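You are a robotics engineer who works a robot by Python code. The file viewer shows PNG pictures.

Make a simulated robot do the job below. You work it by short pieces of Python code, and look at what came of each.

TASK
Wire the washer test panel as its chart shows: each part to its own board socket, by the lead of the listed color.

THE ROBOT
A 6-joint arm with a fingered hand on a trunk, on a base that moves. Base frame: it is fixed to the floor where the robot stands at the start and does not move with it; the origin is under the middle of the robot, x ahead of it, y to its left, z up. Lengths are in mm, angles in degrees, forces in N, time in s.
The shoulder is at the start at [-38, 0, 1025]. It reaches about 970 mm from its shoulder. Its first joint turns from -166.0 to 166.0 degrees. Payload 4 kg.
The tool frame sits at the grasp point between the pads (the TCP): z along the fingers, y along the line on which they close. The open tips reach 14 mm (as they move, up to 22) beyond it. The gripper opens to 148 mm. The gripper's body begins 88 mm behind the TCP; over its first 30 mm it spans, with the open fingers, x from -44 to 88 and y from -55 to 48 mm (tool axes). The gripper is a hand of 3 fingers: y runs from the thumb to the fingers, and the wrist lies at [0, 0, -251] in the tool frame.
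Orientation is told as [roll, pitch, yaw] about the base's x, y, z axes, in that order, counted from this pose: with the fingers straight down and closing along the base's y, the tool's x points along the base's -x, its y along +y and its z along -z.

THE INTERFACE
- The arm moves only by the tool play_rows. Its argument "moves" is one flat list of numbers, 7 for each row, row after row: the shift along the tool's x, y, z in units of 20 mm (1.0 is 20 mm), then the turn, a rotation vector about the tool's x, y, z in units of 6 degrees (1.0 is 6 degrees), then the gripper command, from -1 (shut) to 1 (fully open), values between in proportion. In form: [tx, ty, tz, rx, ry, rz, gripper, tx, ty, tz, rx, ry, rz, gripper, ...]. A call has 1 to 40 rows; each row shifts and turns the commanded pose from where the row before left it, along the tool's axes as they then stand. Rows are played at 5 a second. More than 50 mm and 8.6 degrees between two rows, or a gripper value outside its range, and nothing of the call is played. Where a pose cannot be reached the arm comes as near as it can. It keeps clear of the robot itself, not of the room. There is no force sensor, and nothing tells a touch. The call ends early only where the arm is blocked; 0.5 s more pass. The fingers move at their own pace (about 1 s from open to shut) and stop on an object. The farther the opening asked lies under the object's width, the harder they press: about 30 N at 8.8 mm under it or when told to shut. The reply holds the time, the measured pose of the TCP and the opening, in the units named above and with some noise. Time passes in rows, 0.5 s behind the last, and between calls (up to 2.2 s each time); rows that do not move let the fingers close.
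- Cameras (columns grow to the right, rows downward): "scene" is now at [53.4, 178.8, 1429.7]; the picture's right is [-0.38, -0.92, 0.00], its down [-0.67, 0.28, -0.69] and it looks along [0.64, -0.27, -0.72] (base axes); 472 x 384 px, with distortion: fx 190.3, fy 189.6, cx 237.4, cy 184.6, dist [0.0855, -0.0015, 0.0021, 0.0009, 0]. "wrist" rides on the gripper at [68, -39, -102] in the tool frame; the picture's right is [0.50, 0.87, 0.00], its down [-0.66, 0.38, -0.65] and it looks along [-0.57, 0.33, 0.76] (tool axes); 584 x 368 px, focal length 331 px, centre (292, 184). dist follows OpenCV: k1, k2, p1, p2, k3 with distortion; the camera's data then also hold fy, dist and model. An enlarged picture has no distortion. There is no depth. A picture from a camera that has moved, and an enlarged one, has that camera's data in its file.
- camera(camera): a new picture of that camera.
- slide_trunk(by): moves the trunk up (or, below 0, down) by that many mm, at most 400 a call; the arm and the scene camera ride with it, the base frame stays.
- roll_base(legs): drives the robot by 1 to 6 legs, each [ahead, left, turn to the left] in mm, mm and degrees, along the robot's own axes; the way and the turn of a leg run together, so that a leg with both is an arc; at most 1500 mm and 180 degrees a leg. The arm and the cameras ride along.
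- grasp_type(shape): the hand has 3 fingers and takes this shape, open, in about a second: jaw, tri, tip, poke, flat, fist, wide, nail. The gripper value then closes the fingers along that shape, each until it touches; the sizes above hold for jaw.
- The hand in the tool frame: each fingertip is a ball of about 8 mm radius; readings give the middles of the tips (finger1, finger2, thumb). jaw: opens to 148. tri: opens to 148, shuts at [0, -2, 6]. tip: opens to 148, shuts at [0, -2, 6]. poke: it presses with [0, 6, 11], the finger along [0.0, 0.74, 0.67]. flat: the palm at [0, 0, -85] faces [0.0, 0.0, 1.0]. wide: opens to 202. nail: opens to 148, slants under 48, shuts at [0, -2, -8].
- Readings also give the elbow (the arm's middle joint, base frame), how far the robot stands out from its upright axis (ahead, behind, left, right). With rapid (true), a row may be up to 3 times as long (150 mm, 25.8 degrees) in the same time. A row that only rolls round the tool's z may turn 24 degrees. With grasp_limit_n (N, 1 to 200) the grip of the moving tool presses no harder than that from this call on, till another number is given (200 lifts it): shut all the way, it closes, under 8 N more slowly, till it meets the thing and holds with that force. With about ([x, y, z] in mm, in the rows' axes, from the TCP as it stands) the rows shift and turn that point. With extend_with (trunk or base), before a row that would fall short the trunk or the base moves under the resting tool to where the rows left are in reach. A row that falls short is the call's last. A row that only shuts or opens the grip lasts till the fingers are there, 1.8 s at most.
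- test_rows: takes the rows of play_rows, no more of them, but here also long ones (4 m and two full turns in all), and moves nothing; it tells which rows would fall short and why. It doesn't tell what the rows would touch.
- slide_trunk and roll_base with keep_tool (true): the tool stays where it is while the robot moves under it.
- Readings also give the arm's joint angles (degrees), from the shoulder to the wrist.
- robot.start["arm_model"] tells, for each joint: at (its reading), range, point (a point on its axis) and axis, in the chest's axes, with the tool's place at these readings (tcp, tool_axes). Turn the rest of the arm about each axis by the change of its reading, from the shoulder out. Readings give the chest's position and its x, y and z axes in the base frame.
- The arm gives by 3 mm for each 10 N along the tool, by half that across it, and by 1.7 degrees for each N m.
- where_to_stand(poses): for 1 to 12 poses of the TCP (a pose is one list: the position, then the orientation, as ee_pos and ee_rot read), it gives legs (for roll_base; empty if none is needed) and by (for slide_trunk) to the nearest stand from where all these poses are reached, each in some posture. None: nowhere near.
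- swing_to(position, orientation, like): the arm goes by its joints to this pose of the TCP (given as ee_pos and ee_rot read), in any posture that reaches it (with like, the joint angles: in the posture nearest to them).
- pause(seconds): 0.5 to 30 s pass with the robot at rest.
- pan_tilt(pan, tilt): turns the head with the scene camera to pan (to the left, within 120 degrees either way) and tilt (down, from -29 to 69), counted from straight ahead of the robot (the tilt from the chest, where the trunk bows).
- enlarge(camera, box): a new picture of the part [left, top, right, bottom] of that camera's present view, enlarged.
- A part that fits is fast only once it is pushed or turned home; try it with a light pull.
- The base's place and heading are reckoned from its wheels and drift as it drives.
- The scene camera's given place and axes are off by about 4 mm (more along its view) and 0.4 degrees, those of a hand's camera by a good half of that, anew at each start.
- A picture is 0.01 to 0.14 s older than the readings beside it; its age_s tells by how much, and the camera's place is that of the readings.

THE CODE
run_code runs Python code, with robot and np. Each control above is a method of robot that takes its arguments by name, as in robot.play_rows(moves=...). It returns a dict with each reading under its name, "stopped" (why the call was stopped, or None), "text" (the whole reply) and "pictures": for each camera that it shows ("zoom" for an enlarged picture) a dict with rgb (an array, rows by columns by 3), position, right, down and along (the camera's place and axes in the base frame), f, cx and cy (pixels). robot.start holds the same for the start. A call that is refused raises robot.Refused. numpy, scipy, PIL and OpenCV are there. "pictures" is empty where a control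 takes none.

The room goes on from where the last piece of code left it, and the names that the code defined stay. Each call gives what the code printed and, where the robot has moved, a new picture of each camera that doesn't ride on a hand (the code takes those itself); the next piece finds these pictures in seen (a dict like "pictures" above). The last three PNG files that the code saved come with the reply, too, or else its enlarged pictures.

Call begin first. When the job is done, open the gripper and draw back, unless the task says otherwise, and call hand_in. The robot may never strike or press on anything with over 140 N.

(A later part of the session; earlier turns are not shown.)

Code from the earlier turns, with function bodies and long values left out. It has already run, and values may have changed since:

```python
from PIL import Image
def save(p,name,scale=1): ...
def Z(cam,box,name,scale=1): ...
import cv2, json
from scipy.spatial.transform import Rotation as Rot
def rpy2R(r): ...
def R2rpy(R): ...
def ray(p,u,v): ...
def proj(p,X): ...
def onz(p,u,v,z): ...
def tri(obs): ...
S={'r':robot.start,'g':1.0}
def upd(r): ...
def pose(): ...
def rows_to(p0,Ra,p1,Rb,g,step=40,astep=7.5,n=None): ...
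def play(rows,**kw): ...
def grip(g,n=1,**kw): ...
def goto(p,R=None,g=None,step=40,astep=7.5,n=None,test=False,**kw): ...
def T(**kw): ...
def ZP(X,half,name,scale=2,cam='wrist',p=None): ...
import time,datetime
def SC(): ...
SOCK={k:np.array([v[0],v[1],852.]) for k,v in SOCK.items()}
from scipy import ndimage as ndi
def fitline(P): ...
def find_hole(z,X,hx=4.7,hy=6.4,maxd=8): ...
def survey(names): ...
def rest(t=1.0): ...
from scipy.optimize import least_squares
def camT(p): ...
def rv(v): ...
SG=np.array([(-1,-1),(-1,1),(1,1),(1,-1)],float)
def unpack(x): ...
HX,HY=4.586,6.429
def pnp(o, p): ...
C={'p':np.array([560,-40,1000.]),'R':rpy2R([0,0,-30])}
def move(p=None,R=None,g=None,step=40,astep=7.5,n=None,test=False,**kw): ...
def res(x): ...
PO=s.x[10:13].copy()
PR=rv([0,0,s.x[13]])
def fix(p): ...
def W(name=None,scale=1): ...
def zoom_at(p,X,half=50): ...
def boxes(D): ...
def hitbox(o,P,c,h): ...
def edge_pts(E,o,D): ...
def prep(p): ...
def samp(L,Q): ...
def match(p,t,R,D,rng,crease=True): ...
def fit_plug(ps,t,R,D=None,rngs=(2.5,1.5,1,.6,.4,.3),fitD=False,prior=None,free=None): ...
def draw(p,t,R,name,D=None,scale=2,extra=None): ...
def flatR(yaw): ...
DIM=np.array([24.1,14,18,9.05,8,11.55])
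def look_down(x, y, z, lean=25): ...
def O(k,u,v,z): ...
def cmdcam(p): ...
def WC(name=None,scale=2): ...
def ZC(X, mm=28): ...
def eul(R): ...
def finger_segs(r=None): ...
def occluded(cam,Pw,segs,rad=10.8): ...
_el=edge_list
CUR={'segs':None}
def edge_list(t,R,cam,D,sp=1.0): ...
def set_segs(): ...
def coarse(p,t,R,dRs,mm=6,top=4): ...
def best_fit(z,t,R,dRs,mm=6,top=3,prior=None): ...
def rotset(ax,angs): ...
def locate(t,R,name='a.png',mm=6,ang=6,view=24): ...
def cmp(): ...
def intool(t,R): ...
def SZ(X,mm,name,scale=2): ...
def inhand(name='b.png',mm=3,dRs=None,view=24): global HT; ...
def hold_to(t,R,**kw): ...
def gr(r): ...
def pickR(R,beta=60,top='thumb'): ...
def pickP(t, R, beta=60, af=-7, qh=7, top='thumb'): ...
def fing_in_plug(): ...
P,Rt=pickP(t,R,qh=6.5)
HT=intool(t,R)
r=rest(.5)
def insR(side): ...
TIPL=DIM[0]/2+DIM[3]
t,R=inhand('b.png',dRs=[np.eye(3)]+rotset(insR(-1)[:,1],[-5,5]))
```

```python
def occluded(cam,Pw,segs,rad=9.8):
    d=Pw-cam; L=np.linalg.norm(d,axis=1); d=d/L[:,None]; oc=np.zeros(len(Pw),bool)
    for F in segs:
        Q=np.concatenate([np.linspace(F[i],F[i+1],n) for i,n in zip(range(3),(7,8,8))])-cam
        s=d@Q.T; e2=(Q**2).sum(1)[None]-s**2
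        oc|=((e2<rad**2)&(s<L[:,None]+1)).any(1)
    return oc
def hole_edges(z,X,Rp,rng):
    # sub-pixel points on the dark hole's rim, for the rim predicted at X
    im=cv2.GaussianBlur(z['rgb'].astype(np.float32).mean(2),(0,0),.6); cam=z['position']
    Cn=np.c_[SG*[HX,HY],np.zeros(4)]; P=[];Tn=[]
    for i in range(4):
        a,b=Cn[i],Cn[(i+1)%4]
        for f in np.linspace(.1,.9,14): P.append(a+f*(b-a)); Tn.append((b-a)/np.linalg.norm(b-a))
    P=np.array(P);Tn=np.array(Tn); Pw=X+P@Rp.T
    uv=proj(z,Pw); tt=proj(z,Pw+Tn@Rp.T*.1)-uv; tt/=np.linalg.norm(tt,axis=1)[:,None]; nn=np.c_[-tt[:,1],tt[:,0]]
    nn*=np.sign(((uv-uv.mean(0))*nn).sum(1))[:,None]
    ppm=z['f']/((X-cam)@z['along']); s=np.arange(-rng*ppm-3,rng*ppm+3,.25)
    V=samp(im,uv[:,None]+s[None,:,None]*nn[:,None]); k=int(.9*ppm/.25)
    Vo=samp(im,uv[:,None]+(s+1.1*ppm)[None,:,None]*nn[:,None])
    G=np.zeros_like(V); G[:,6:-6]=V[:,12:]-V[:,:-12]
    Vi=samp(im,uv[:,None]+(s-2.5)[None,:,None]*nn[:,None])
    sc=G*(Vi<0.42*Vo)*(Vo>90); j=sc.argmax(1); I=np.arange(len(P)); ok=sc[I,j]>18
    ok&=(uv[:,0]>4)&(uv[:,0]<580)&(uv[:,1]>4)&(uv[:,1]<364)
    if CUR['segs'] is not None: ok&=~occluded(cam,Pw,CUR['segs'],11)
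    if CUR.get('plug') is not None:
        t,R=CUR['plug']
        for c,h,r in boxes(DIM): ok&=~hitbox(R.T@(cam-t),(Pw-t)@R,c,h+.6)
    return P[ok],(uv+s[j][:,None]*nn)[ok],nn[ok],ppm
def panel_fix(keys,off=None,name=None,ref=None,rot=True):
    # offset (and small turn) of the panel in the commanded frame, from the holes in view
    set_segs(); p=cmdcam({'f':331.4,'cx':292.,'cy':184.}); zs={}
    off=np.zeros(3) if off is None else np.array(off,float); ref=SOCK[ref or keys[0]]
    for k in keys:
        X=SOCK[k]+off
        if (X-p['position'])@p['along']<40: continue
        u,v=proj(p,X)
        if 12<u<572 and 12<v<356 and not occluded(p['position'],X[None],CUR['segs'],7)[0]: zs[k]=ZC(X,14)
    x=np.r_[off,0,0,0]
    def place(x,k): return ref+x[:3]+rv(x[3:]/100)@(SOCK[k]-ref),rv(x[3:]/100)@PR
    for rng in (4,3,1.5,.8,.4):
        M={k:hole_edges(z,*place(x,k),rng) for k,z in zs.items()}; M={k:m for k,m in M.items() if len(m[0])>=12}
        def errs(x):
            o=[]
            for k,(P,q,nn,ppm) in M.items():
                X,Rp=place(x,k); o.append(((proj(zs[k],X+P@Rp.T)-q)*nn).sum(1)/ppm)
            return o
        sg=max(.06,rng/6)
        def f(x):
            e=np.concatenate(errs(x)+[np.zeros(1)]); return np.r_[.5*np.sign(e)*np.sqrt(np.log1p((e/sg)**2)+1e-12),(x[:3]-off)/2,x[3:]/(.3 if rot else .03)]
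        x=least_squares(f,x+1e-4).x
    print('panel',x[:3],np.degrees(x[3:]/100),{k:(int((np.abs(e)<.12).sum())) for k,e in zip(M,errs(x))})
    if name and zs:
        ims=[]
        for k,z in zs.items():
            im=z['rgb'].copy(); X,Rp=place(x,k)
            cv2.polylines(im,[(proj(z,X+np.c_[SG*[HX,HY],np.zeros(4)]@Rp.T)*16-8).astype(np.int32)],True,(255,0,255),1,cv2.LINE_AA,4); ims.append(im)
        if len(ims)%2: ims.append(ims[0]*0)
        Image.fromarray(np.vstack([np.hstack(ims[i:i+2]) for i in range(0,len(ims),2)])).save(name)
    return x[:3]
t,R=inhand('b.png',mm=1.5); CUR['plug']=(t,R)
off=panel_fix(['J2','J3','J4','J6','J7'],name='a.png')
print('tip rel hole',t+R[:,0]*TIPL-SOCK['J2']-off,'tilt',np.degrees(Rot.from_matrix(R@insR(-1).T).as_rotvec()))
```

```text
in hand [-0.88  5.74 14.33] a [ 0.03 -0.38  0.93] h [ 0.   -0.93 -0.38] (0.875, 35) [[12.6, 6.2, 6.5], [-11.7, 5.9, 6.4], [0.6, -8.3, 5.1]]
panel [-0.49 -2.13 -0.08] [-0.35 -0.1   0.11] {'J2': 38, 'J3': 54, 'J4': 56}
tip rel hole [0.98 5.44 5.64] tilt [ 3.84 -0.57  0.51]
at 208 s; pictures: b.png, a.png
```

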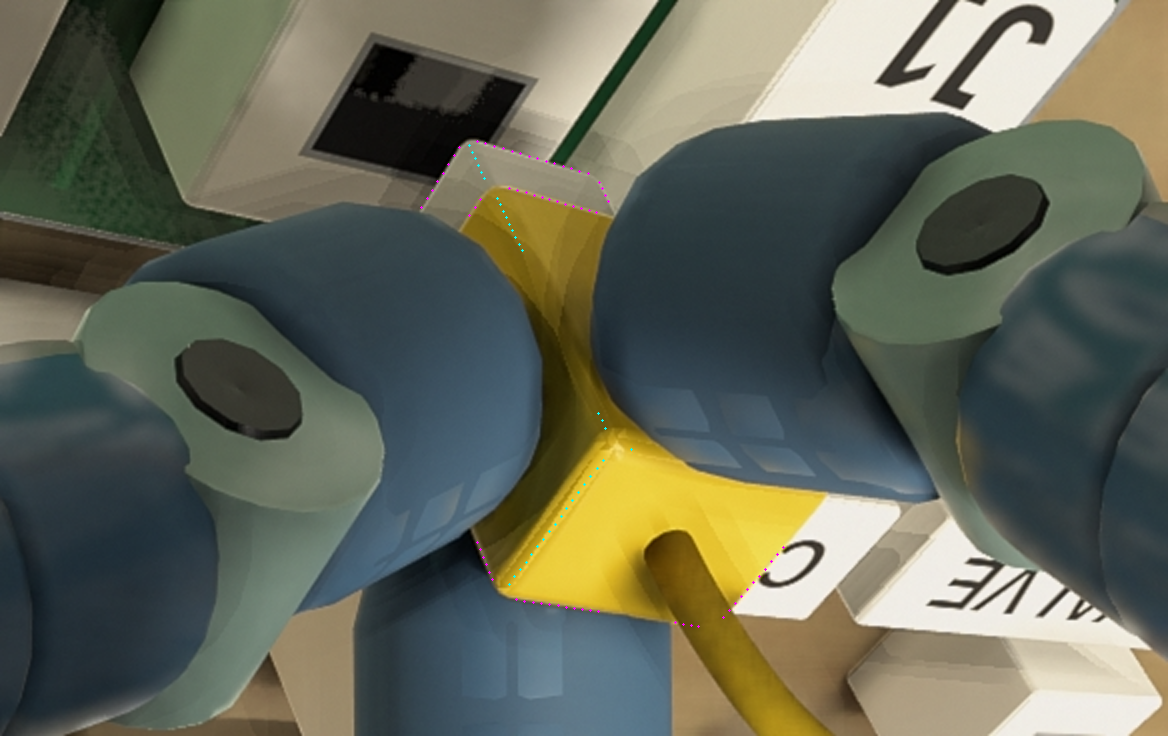

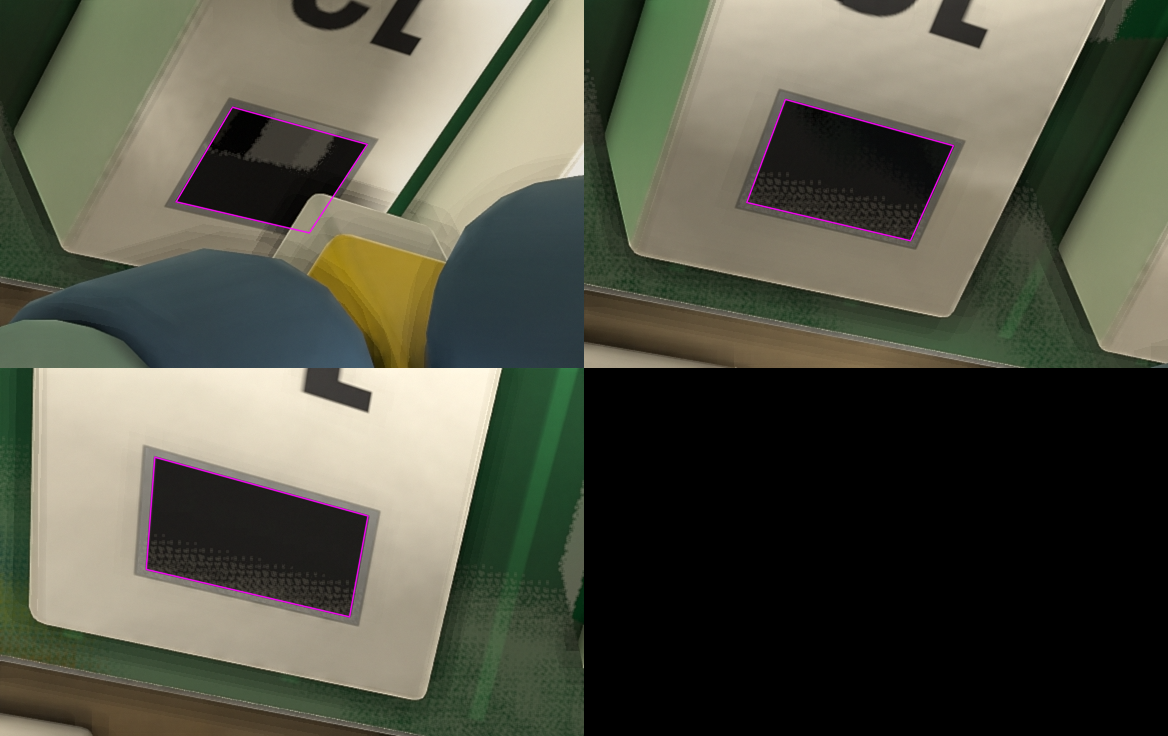

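```python
def fit_plug(ps,t,R,D=None,rngs=(2.5,1.5,1,.6,.4,.3),fitD=False,prior=None,free=None):
    D=DIM; t=np.array(t,float); R=R.copy()
    for rng in rngs:
        M=[match(p,t,R,D,rng) for p in ps]
        def par(x):
            y=free.T@x if free is not None else x
            return t+y[:3],rv(y[3:]/20)@R
        def f(x):
            t1,R1=par(x); out=[]
            for p,(E,q,nn,w,ppm,_) in zip(ps,M):
                if len(E)==0: continue
                P,_=edge_pts(E,R1.T@(np.array(p['position'])-t1),D)
                e=((proj(p,t1+P@R1.T)-q)*nn).sum(1)/ppm; sg=max(.06,rng/4,.35/ppm)
                out.append(w*np.sign(e)*np.sqrt(np.log1p((e/sg)**2)+1e-12))
            out.append(x*.15)
            if prior is not None: out.append(prior(t1,R1))
            return np.concatenate(out)
        s=least_squares(f,np.zeros(6 if free is None else len(free))+1e-4,max_nfev=15); t,R=par(s.x)
    M=[match(p,t,R,D,.5,False) for p in ps]
    qs=[(np.abs(m[5])<max(.18,.6/m[4]))*(m[3]>.4) for m in M]; q=np.concatenate(qs)
    return t,R,D,(round(float(q.mean()),2) if len(q) else 0,int(q.sum()),[int(a.sum()) for a in qs])
def scene_reg(X,off,keys=None):
    z=fixs(SZ0(X)); im=z['rgb'].astype(np.float32).mean(2); obs=[]
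    lab,n=ndi.label(cv2.GaussianBlur(im,(0,0),.7)<115); blobs=[]
    for i,sl in enumerate(ndi.find_objects(lab)):
        m=lab[sl]==i+1
        if 80<m.sum()<700 and sl[0].start>3 and sl[1].start>3 and sl[0].stop<im.shape[0]-3 and sl[1].stop<im.shape[1]-3:
            yy,xx=np.nonzero(m); pts=np.c_[xx+sl[1].start+.5,yy+sl[0].start+.5]; blobs.append((pts.mean(0),m.sum(),np.cov(pts.T)))
    cand=[]
    for k in keys or SOCK:
        Xk=SOCK[k]+off; uv=proj(z,Xk+np.c_[SG*[HX,HY],np.zeros(4)]); A=cv2.contourArea(uv.astype(np.float32)); cv=np.cov(uv.T,bias=True)/3
        for c,a,cc in blobs:
            if .85<a/A<1.2 and np.abs(cc-cv).max()<.16*cv.max() and np.linalg.norm(c-uv.mean(0))<25: cand.append((k,c,c-uv.mean(0)))
    if not cand: return None
    d=np.array([c[2] for c in cand]); i=np.argmax([(np.linalg.norm(d-a,axis=1)<3).sum() for a in d]); cand=[c for c in cand if np.linalg.norm(c[2]-d[i])<3]
    P=np.array([SOCK[c[0]]+off for c in cand]); Q=np.array([c[1] for c in cand]); c0,Rc=camT(z)
    def mk(x):
        q=dict(z); Rr=rv(x[3:]/100); q['position']=X+Rr@(c0-X)+x[:3]; q['right'],q['down'],q['along']=(Rr@Rc).T; return q
    s=least_squares(lambda x:np.r_[(proj(mk(x),P)-Q).ravel()/.25,x[:3]/6,x[3:]/.6],np.zeros(6),loss='soft_l1')
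    print('scene reg',[c[0] for c in cand],np.abs(proj(mk(s.x),P)-Q).max().round(2),s.x[:3])
    return mk(s.x)
def SZ0(X,h=32):
    ps=SC(); K=np.array([[ps['f'],0,ps['cx']],[0,ps['fy'],ps['cy']],[0,0,1.]])
    d=np.asarray(X,float)-ps['position']; Q=np.array([[d@ps['right'],d@ps['down'],d@ps['along']]])
    u,v=cv2.projectPoints(Q,np.zeros(3),np.zeros(3),K,np.array(ps['dist']))[0][0,0]; w=h*472/384
    return robot.enlarge(camera='scene',box=[float(u-w),float(v-h),float(u+w),float(v+h)])['pictures']['zoom']
fixs=lambda z:dict(z)
def crop(im,z,X,mm,scale,size=736):
    u,v=proj(z,X)*scale; r=int(mm*scale*z['f']/((X-z['position'])@z['along']))
    im=cv2.copyMakeBorder(im,r,r,r,r,cv2.BORDER_CONSTANT); u=int(np.clip(u,0,im.shape[1]-2*r)); v=int(np.clip(v,0,im.shape[0]-2*r))
    return cv2.resize(im[v:v+2*r,u:u+2*r],(size,size),interpolation=cv2.INTER_CUBIC)
zw=ZC(t+R[:,0]*4,22); zs=scene_reg(SOCK['J2']+[0,0,15],off)
for d in (0,-2,2):
    t1,R1,_,q=fit_plug([zw,zs],t+d*zw['along'],R,rngs=(1.5,1.2,1,.6,.4,.3)); print(t1+R1[:,0]*TIPL-SOCK['J2']-off,np.degrees(Rot.from_matrix(R1@insR(-1).T).as_rotvec()),q)
Image.fromarray(np.hstack([crop(draw(zw,t1,R1,None),zw,t1+R1[:,0]*4,20,2),crop(draw(zs,t1,R1,None,scale=6),zs,t1+R1[:,0]*8,35,6)])).save('a.png')
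```

```text
scene reg ['J1', 'J5', 'J6', 'J7', 'J8', 'J9', 'lid', 'cold'] 0.12 [ 7.44 -4.1  -1.73]
[1.47 6.1  4.8 ] [ 3.65 -0.05  0.49] (0.5, 53, [30, 23])
[0.16 4.37 6.99] [ 5.07 -1.8   0.55] (0.72, 81, [33, 48])
[1.47 6.09 4.81] [ 3.66 -0.06  0.51] (0.5, 53, [30, 23])
at 208 s; pictures: a.png
```

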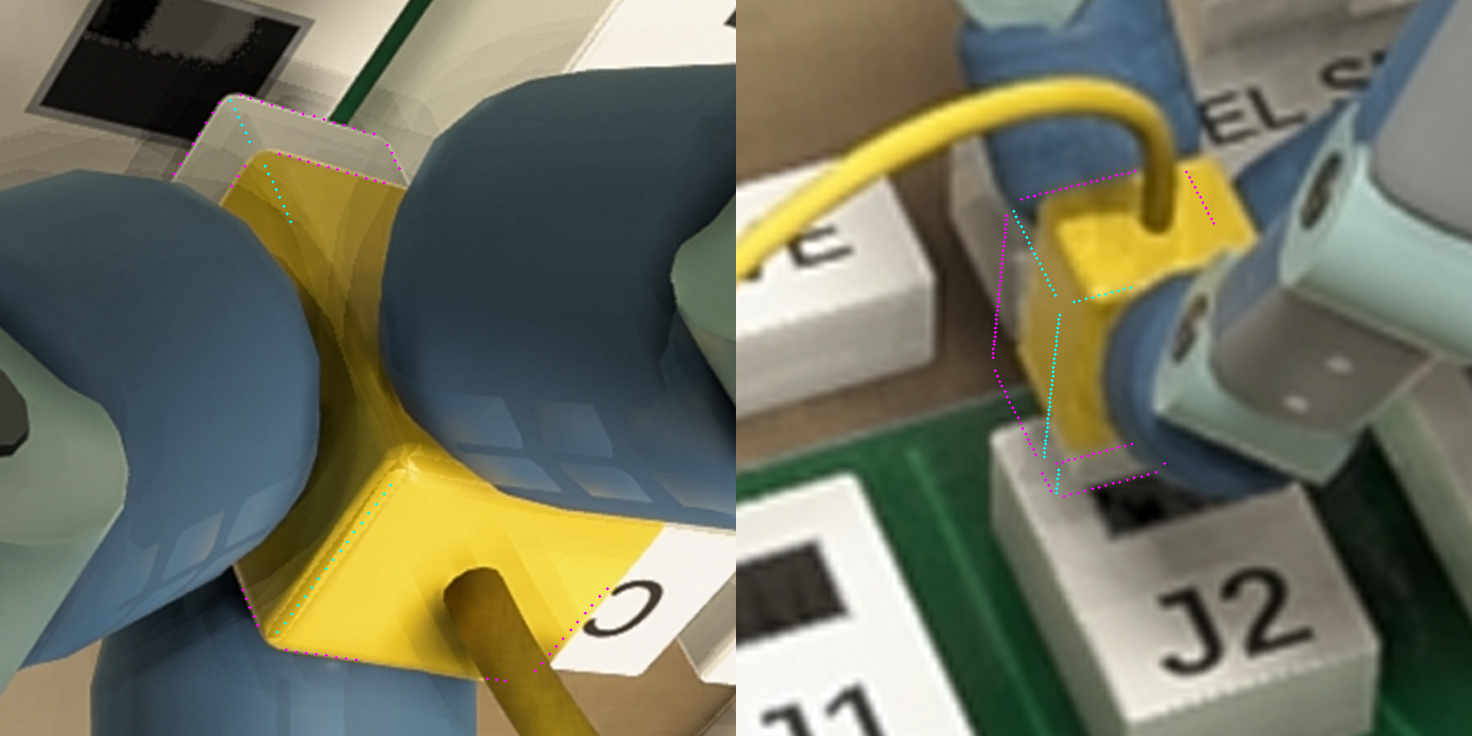

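```python
def joint(zw,zs,t,R,ds=(-3,-1.5,0,1.5),name='a.png',prior=None):
    res=[]; ray_=(t-zw['position'])/np.linalg.norm(t-zw['position']); ps=[zw]+([zs] if zs is not None else [])
    for d in ds:
        t1,R1,_,q=fit_plug(ps,t+d*ray_,R,rngs=(1.2,1,.6,.4,.3),prior=prior); res.append((q[1],t1,R1,q))
    res.sort(key=lambda a:-a[0]); _,t1,R1,q=res[0]
    print([(r[0],round(float((r[1]-t)@ray_),1)) for r in res],q)
    if name:
        ims=[crop(draw(zw,t1,R1,None),zw,t1+R1[:,0]*4,20,2,600)]
        if zs is not None: ims.append(crop(draw(zs,t1,R1,None,scale=6),zs,t1+R1[:,0]*8,30,6,600))
        Image.fromarray(np.hstack(ims)).save(name)
    return t1,R1
t1,R1=joint(zw,zs,t,R,ds=(-5,-4,-3,-2,-1))
print(t1+R1[:,0]*TIPL-SOCK['J2']-off,np.degrees(Rot.from_matrix(R1@insR(-1).T).as_rotvec()))
HT=intool(t1,R1); print(HT[0],fing_in_plug())
```

```text
[(82, -2.4), (82, -2.4), (82, -2.4), (81, -2.4), (81, -2.4)] (0.73, 82, [33, 49])
[0.17 4.36 6.99] [ 5.07 -1.83  0.67]
[ 0.36  4.95 12.45] [[-6.0, -12.3, 0.9], [-6.0, 12.0, 1.3], [-2.1, -0.3, 15.0]]
at 208 s; pictures: a.png
```

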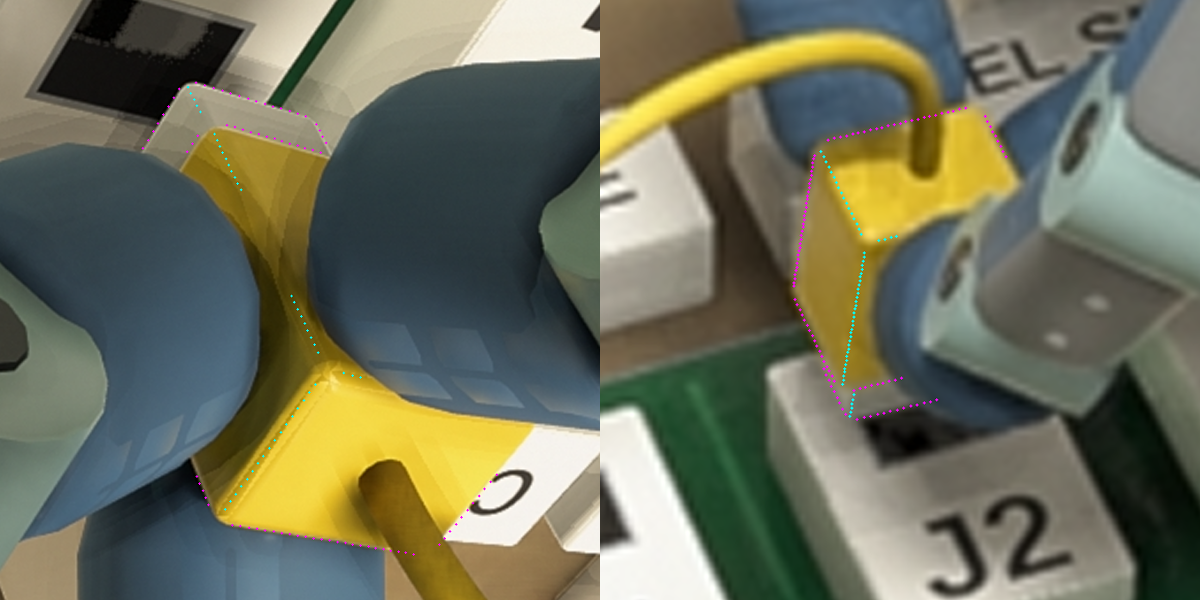

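```python
ST={'off':off}
def near(k,n=5): return sorted(SOCK,key=lambda j:np.linalg.norm(SOCK[j]-SOCK[k]))[:n]
def cprior(t,R):
    F=(C['p']+np.array(S['r']['fingertips'])@C['R'].T-t)@R; top=ST.get('top',2); sd=[i for i in range(3) if i!=top]
    return np.array([F[sd,1].mean()/.5,(abs(F[top,2])-15)/.9])*ST.get('pw',1)
def measure(k,side,name='a.png',ds=(-1.5,0,1.5),scene=True,wide=False):
    global HT
    set_segs(); t=C['p']+C['R']@HT[0]; R=C['R']@HT[1]; zw=ZC(t+R[:,0]*4,22)
    dRs=[np.eye(3)] if not wide else rotset(R[:,1],[-10,-5,0,5,10])
    t,R,q=best_fit(zw,t,R,dRs,4 if wide else 2,top=3 if wide else 1,prior=cprior)
    CUR['plug']=(t,R)
    ST['off']=panel_fix(near(k,7),ST['off'],name='h.png' if ST.get('dbg') else None,ref=k)
    zs=scene_reg(SOCK[k]+[0,0,15],ST['off']) if scene else None
    t,R=joint(zw,zs,t,R,ds,name,prior=cprior); HT=intool(t,R)
    e=t+R[:,0]*TIPL-SOCK[k]-ST['off']; a=np.degrees(Rot.from_matrix(R@insR(side).T).as_rotvec())
    print('TIP',e,'TILT',a,'fingers',fing_in_plug(),'w',S['r']['gripper_width']); return e,a
def tip_to(k,side,dz,dxy=(0,0),**kw):
    return hold_to(SOCK[k]+ST['off']+[dxy[0],dxy[1],TIPL+dz],insR(side),**kw)
t0=time.time()
tip_to('J2',-1,5,n=3); tip_to('J2',-1,3); rest(.5)
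measure('J2',-1); print(time.time()-t0)
```

```text
panel [ 0.47 -0.79 -0.3 ] [-0.33  0.06 -0.03] {'J2': 25, 'J3': 56, 'J6': 56, 'J4': 56}
scene reg ['J1', 'J4', 'J5', 'J6', 'J7', 'J8', 'J9', 'lid', 'cold'] 0.1 [ 8.38 -2.76 -1.92]
[(91, -1.7), (91, -1.7), (60, 0.5)] (0.86, 91, [36, 55])
TIP [-0.95 -1.28  3.26] TILT [ 0.36 -0.12  0.13] fingers [[-5.9, -12.2, 0.8], [-6.0, 12.1, 1.2], [-2.2, -0.3, 14.9]] w 8.9
9.8016836643219
at 210 s; pictures: scene, a.png
```

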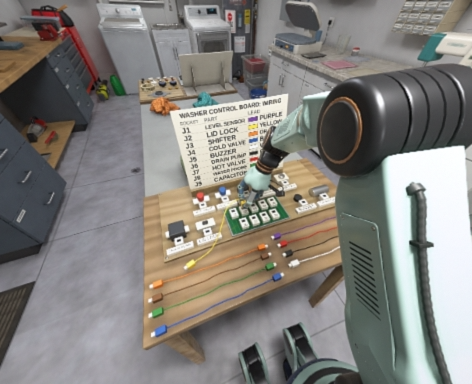

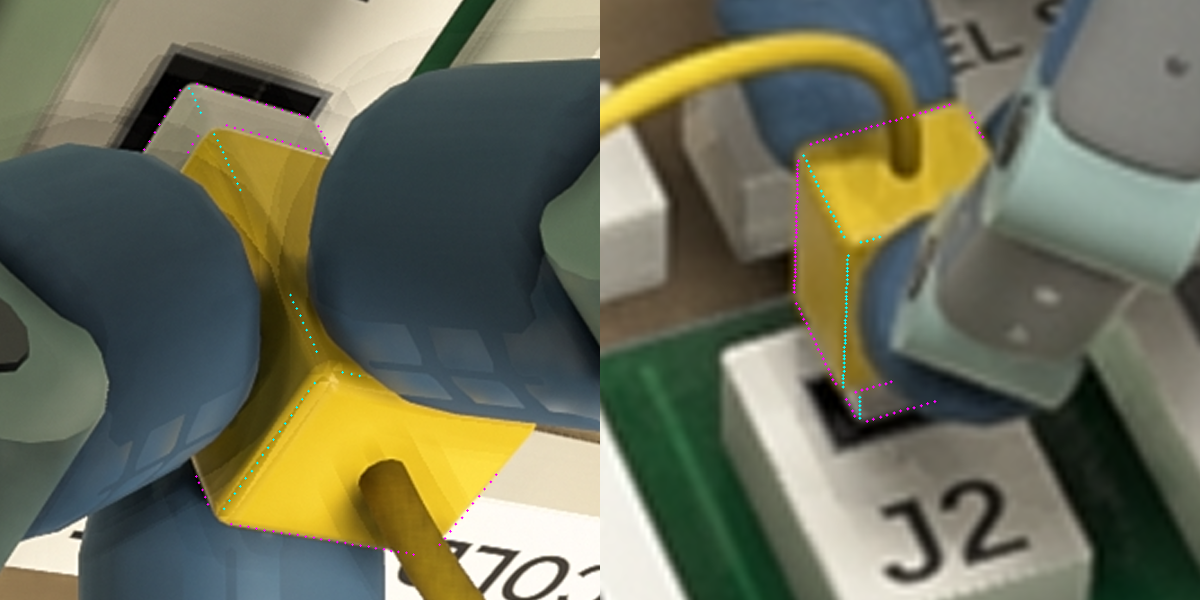

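```python
def measure(k,side,name='a.png',ds=(0,),scene=True,wide=False):
    global HT
    set_segs(); t=C['p']+C['R']@HT[0]; R=C['R']@HT[1]; zw=ZC(t+R[:,0]*4,22)
    if wide:
        t,R,q=best_fit(zw,t,R,rotset(R[:,1],[-10,-5,0,5,10]),4,top=3,prior=cprior); ds=(-3,-1.5,0,1.5)
    CUR['plug']=(t,R)
    ST['off']=panel_fix(near(k,7),ST['off'],name='h.png' if ST.get('dbg') else None,ref=k)
    zs=scene_reg(SOCK[k]+[0,0,15],ST['off']) if scene else None
    t,R=joint(zw,zs,t,R,ds,name,prior=cprior); HT=intool(t,R)
    e=t+R[:,0]*TIPL-SOCK[k]-ST['off']; a=np.degrees(Rot.from_matrix(R@insR(side).T).as_rotvec())
    print('TIP',e,'TILT',a,'fingers',fing_in_plug(),'w',S['r']['gripper_width']); return e,a
for dz in (2.2,1.5,1):
    tip_to('J2',-1,dz); rest(.5); e,a=measure('J2',-1)
```

```text
panel [ 0.84 -1.04 -0.25] [-0.25  0.04 -0.17] {'J2': 27, 'J3': 56, 'J6': 56, 'J4': 56}
scene reg ['J1', 'J4', 'J5', 'J6', 'J7', 'J8', 'J9', 'lid', 'cold'] 0.1 [ 8.81 -3.03 -1.95]
[(92, 0.3)] (0.84, 92, [40, 52])
TIP [-0.47  0.08  1.85] TILT [-0.77  0.55  1.37] fingers [[-6.1, -12.4, 0.7], [-6.9, 13.2, 1.5], [-2.9, 0.2, 15.0]] w 8.7
panel [-0.33 -1.14 -0.35] [-0.22  0.18  0.25] {'J2': 29, 'J3': 56, 'J6': 47, 'J4': 56}
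scene reg ['J1', 'J4', 'J5', 'J6', 'J7', 'J8', 'J9', 'lid', 'cold'] 0.18 [ 7.66 -3.14 -2.09]
[(89, -0.5)] (0.82, 89, [37, 52])
TIP [ 1.2  -0.25  1.96] TILT [ 0.27 -0.4  -0.66] fingers [[-5.7, -12.7, 2.3], [-5.8, 12.2, 1.8], [-4.0, 0.1, 14.7]] w 9.2
panel [ 0.09 -1.06 -0.24] [-0.12 -0.02 -0.03] {'J2': 13, 'J3': 56, 'J6': 56, 'J4': 56}
scene reg ['J1', 'J4', 'J5', 'J6', 'J7', 'J8', 'J9', 'lid', 'cold'] 0.11 [ 8.09 -3.05 -2.02]
[(86, 0.0)] (0.8, 86, [35, 51])
TIP [-0.32  0.01  0.85] TILT [ 0.23 -0.26  0.95] fingers [[-5.8, -12.7, 2.1], [-5.8, 12.1, 2.0], [-4.1, -0.1, 14.7]] w 9.2
at 214 s; pictures: scene, a.png
```

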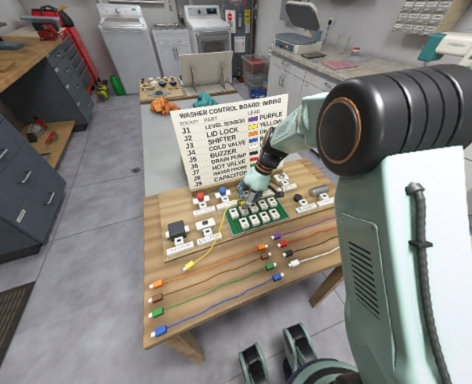

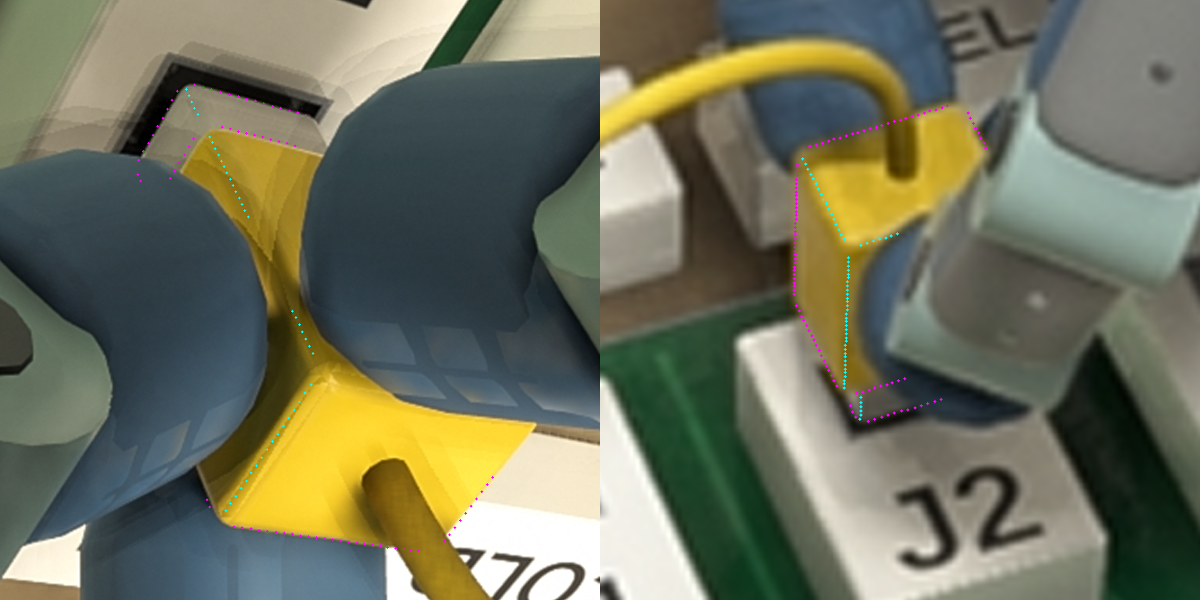

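```python
move(C['p']+[0.15,0,-6],n=3); rest(.5); e,a=measure('J2',-1,ds=(-1,0,1))
```

```text
panel [ 0.31 -1.08 -1.58] [-0.08 -0.02 -0.04] {'J3': 53, 'J6': 56, 'J4': 56}
scene reg ['J1', 'J4', 'J5', 'J6', 'J7', 'J8', 'J9', 'cold'] 0.13 [ 8.25 -2.99 -3.37]
[(85, 0.0), (85, 0.0), (85, 0.0)] (0.81, 85, [38, 47])
TIP [ 0.11  0.18 -3.03] TILT [-0.81 -0.37 -0.3 ] fingers [[-4.9, -12.1, 1.9], [-6.0, 12.1, 1.0], [-3.0, -0.2, 15.3]] w 9.2
at 215 s; pictures: scene, a.png
```

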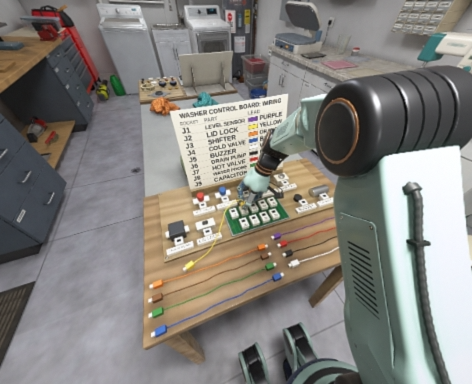

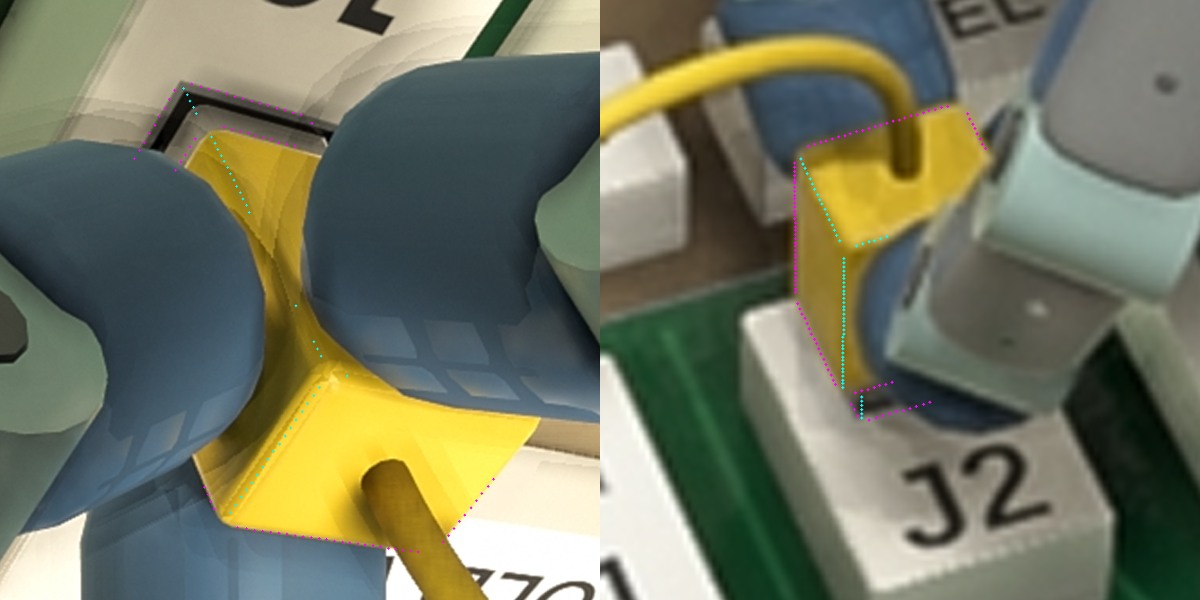

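```python
def edge_list(t,R,cam,D,sp=1.0):
    E=_el(t,R,cam,D,sp)
    P,_=edge_pts(E,R.T@(cam-t),D); Pw=t+P@R.T; ok=np.ones(len(E),bool)
    if CUR['segs'] is not None: ok&=~occluded(cam,Pw,CUR['segs'])
    if abs(R[2,0])>.9: ok&=Pw[:,2]>PO[2]+ST['off'][2]+.1
    return E[ok]
move(C['p']+[0,0,-4],n=2); rest(.5); e,a=measure('J2',-1,ds=(-1,0,1))
```

```text
panel [-0.35 -0.82 -2.84] [-0.09 -0.04 -0.05] {'J3': 55, 'J6': 56, 'J4': 56}
scene reg ['J1', 'J4', 'J5', 'J6', 'J7', 'J8', 'J9', 'cold'] 0.13 [ 7.46 -2.75 -4.48]
[(78, -0.7), (78, -0.7), (78, -0.7)] (0.92, 78, [29, 49])
TIP [ 0.51  0.02 -4.57] TILT [-0.88  0.28  0.16] fingers [[-4.9, -12.6, 0.8], [-4.9, 12.0, 1.3], [-2.0, -0.5, 15.1]] w 9.9
at 217 s; pictures: scene, a.png
```

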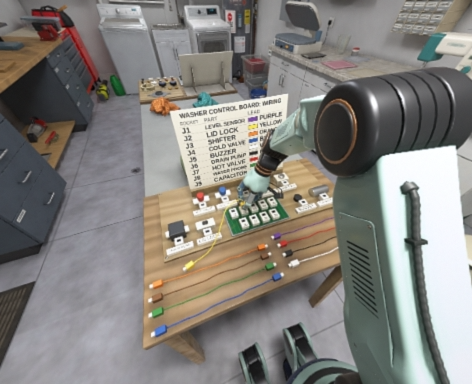

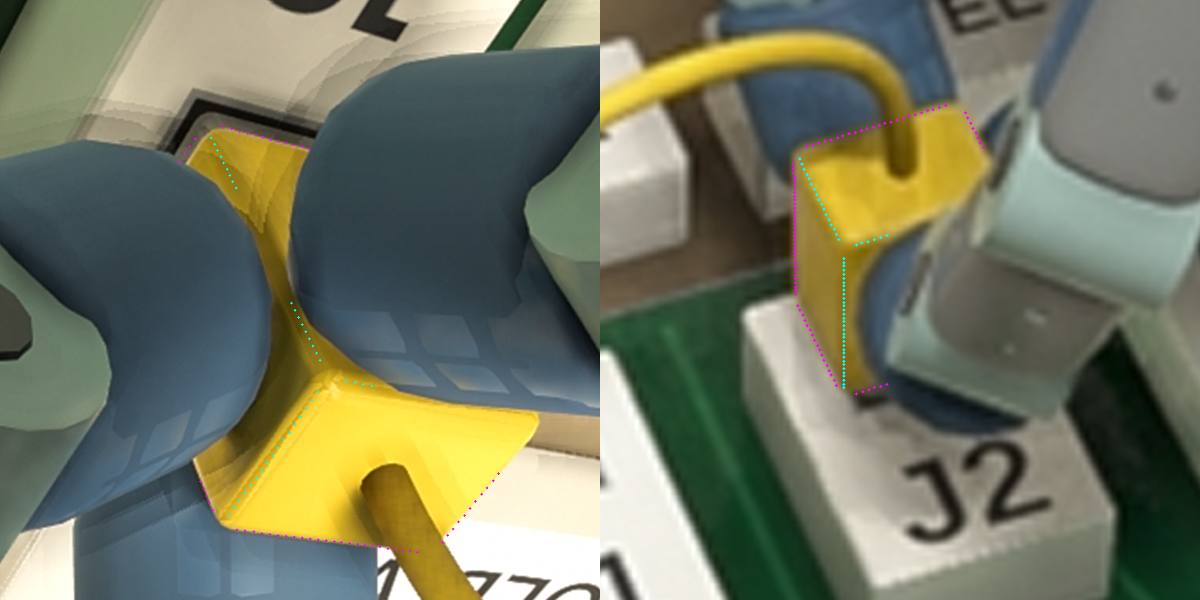

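```python
grip(-1,2); e,a=measure('J2',-1,'b.png',ds=(-1,0,1))
move(C['p']+[0,0,-4],n=2); rest(.5); e,a=measure('J2',-1,ds=(-1,0,1))
```

```text
panel [ 0.03 -0.74 -2.14] [-0.08 -0.04 -0.05] {'J3': 51, 'J6': 56, 'J4': 56}
scene reg ['J1', 'J4', 'J5', 'J6', 'J7', 'J8', 'J9', 'cold'] 0.13 [ 7.94 -2.75 -3.97]
[(72, -0.0), (72, -0.0), (72, -0.0)] (0.87, 72, [23, 49])
TIP [ 0.58 -0.06 -4.67] TILT [-2.37 -0.83 -0.19] fingers [[-4.4, -12.4, 3.6], [-3.7, 10.8, 3.4], [-2.9, -0.5, 13.0]] w 9.7
panel [-0.   -0.22 -2.88] [-0.13 -0.09 -0.06] {'J3': 55, 'J6': 56, 'J4': 56}
scene reg ['J1', 'J4', 'J5', 'J6', 'J7', 'J8', 'J9', 'cold'] 0.17 [ 7.83 -2.17 -4.47]
[(78, -0.1), (78, -0.1), (78, -0.1)] (0.94, 78, [25, 53])
TIP [ 0.61 -0.23 -7.68] TILT [-1.81 -1.08  0.03] fingers [[-4.2, -12.3, 3.6], [-3.9, 10.9, 3.6], [-3.4, -0.0, 12.6]] w 9.7
at 219 s; pictures: scene, b.png, a.png
```

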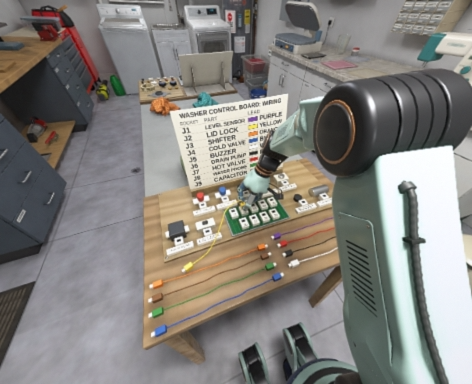

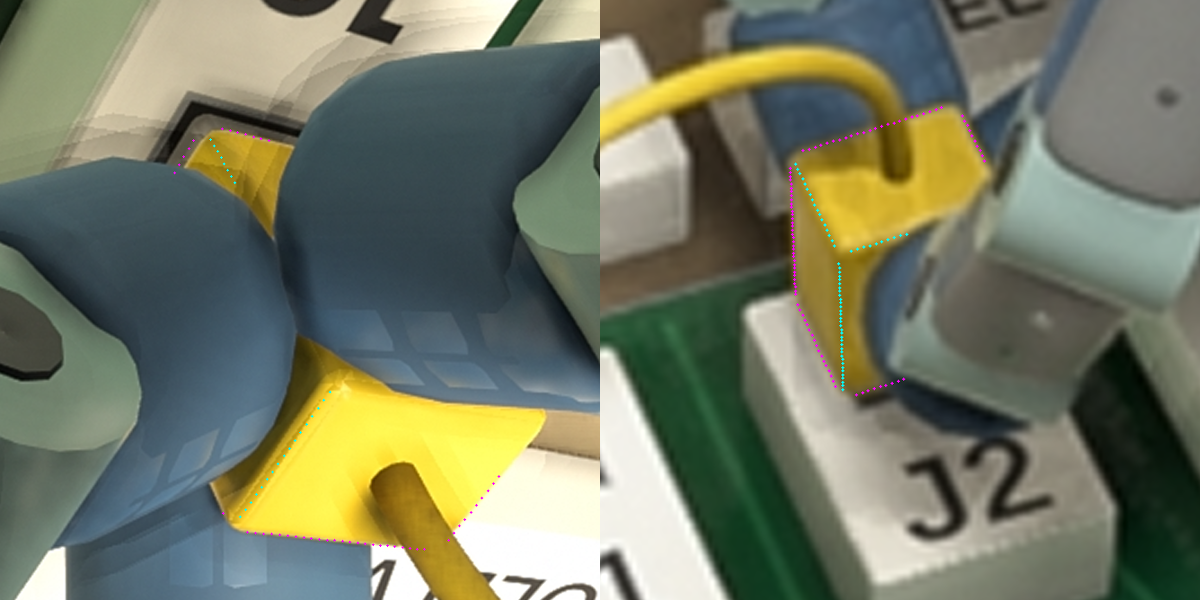

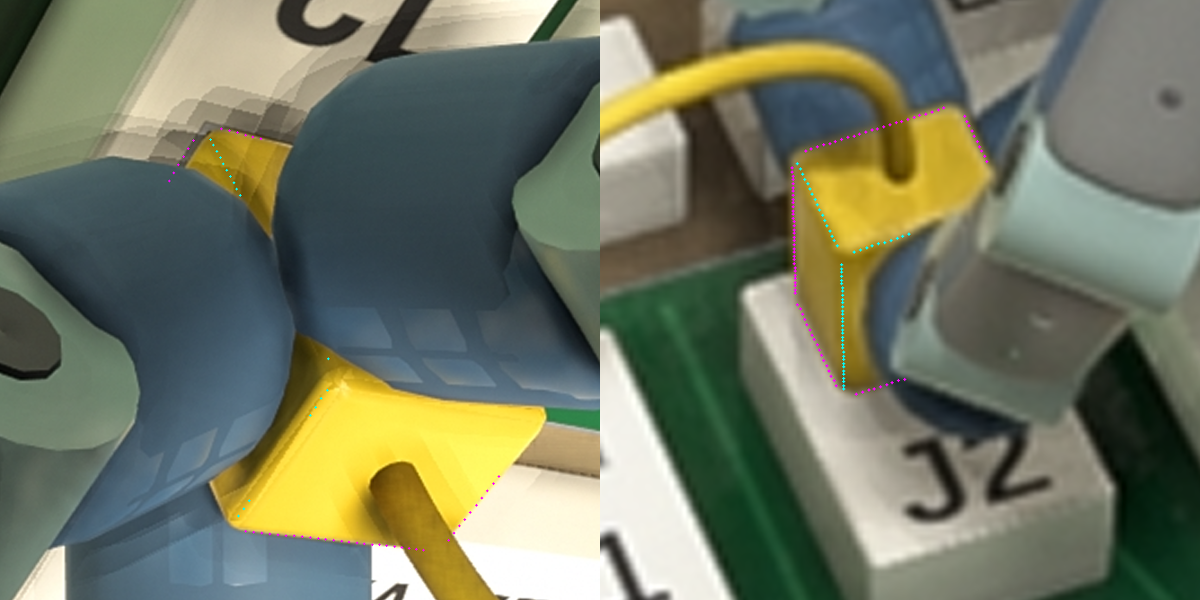

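```python
move(C['p']+[-0.3,0,-3],n=2); rest(.5); e,a=measure('J2',-1,'b.png',ds=(-1,0,1))
move(C['p']+[0,0,-2.5],n=2); rest(.5); e,a=measure('J2',-1,ds=(-1,0,1))
```

```text
panel [-0.   -0.15 -3.9 ] [-0.13 -0.03 -0.02] {'J3': 46, 'J6': 56, 'J4': 56}
scene reg ['J1', 'J5', 'J6', 'J7', 'J8', 'J9', 'cold'] 0.08 [ 7.9  -2.08 -5.61]
[(69, 0.0), (69, 0.0), (69, 0.0)] (0.88, 69, [19, 50])
TIP [ 0.15 -0.03 -9.57] TILT [-1.25 -0.56 -0.37] fingers [[-4.1, -12.3, 3.7], [-4.4, 11.8, 3.7], [-3.4, -0.0, 12.6]] w 9.7
panel [-0.09  0.37 -5.83] [-0.2  -0.04 -0.03] {'J3': 47, 'J6': 56, 'J4': 56}
scene reg ['J1', 'J5', 'J6', 'J7', 'J8', 'J9', 'cold'] 0.15 [ 7.86 -1.62 -7.65]
[(64, -0.0), (63, -0.0), (62, -0.0)] (0.96, 64, [19, 45])
TIP [ 0.38 -0.02 -9.76] TILT [-0.75 -0.96 -0.52] fingers [[-4.2, -11.9, 3.1], [-4.4, 11.1, 2.5], [-3.1, 0.0, 12.9]] w 9.6
at 221 s; pictures: scene, b.png, a.png
```

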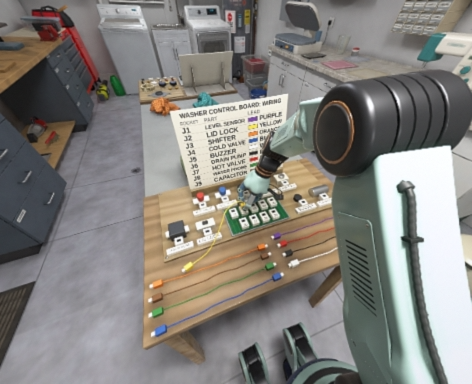

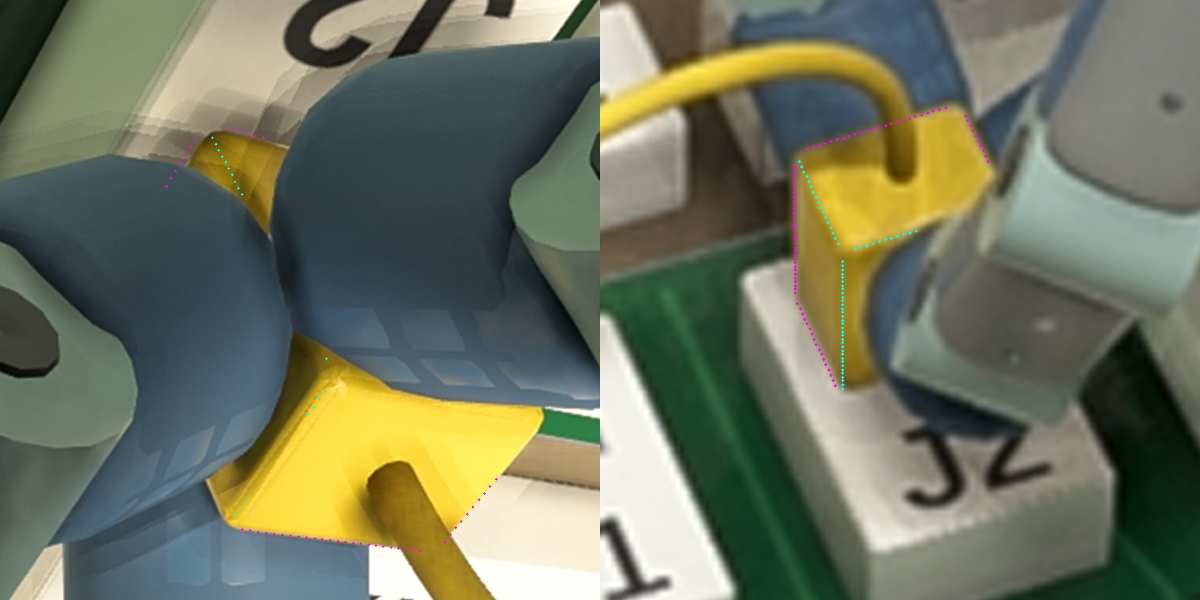

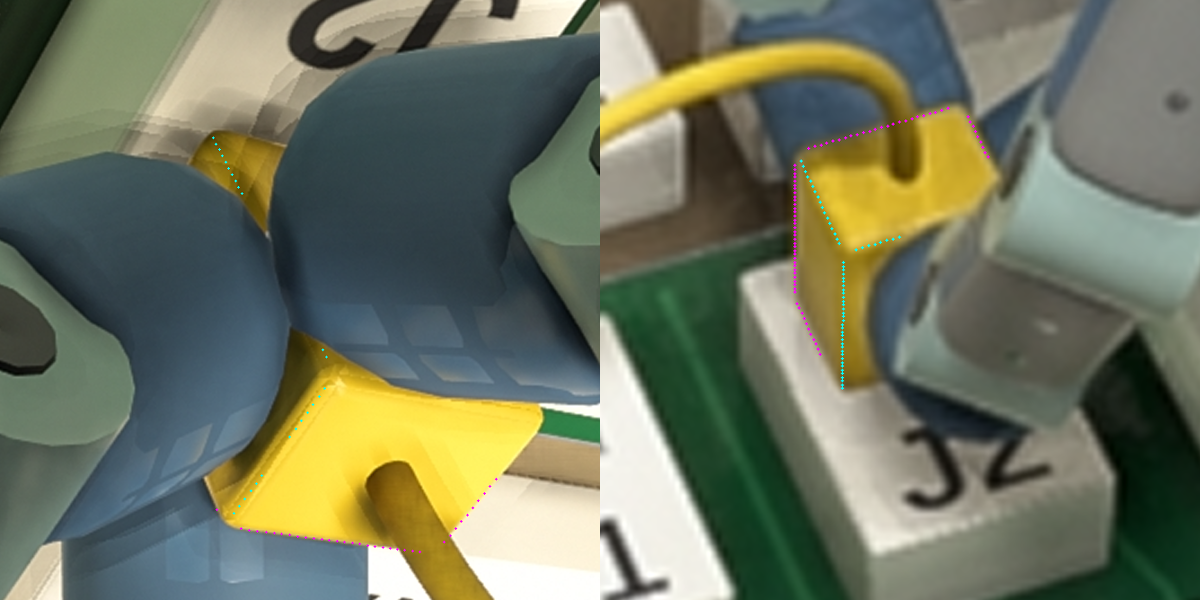

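```python
move(C['p']+[0,-0.8,6.7],n=3); rest(.5); ST['off']=ST['off']+[0,-.8,6]; e,a=measure('J2',-1,'b.png',ds=(0,))
move(C['p']+[0,0,-1]); grip(gr(20)); rest(.5)
ST['pw']=0; e,a=measure('J2',-1,'c.png',ds=(-1,0,1),wide=True); ST['pw']=1
move(C['p']+[0,-12,15],step=10); move(C['p']+[0,-50,70],step=20); rest(.5)
SZ([600,130,860],170,'a.png');
```

```text
panel [ 0.1  -0.71  0.04] [-0.07 -0.05 -0.03] {'J3': 49, 'J6': 56, 'J4': 56}
scene reg ['J1', 'J4', 'J5', 'J6', 'J7', 'J8', 'J9', 'lid', 'cold'] 0.21 [ 8.13 -2.69 -1.74]
[(65, 0.5)] (0.96, 65, [19, 46])
TIP [ 0.42  0.01 -9.75] TILT [-0.74 -1.08 -0.76] fingers [[-4.7, -12.5, 3.9], [-5.2, 11.0, 2.2], [-2.5, 0.2, 13.5]] w 9.1
panel [ 1.17 -1.16 -0.92] [-0.06 -0.04 -0.04] {'J3': 20, 'J6': 56, 'level': 14, 'J4': 55}
scene reg ['J1', 'J5', 'J6', 'J7', 'J8', 'J9', 'cold'] 0.15 [ 9.03 -3.01 -2.5 ]
[(89, -1.5), (89, -1.5), (89, -1.5), (89, -1.5)] (0.88, 89, [40, 49])
TIP [-0.35  0.01 -9.65] TILT [-0.62  0.46 -0.73] fingers [[-4.9, -17.9, -1.6], [-5.5, 16.4, -1.7], [4.5, -1.8, 24.9]] w 22.6
at 227 s; pictures: scene, b.png, c.png, a.png
```

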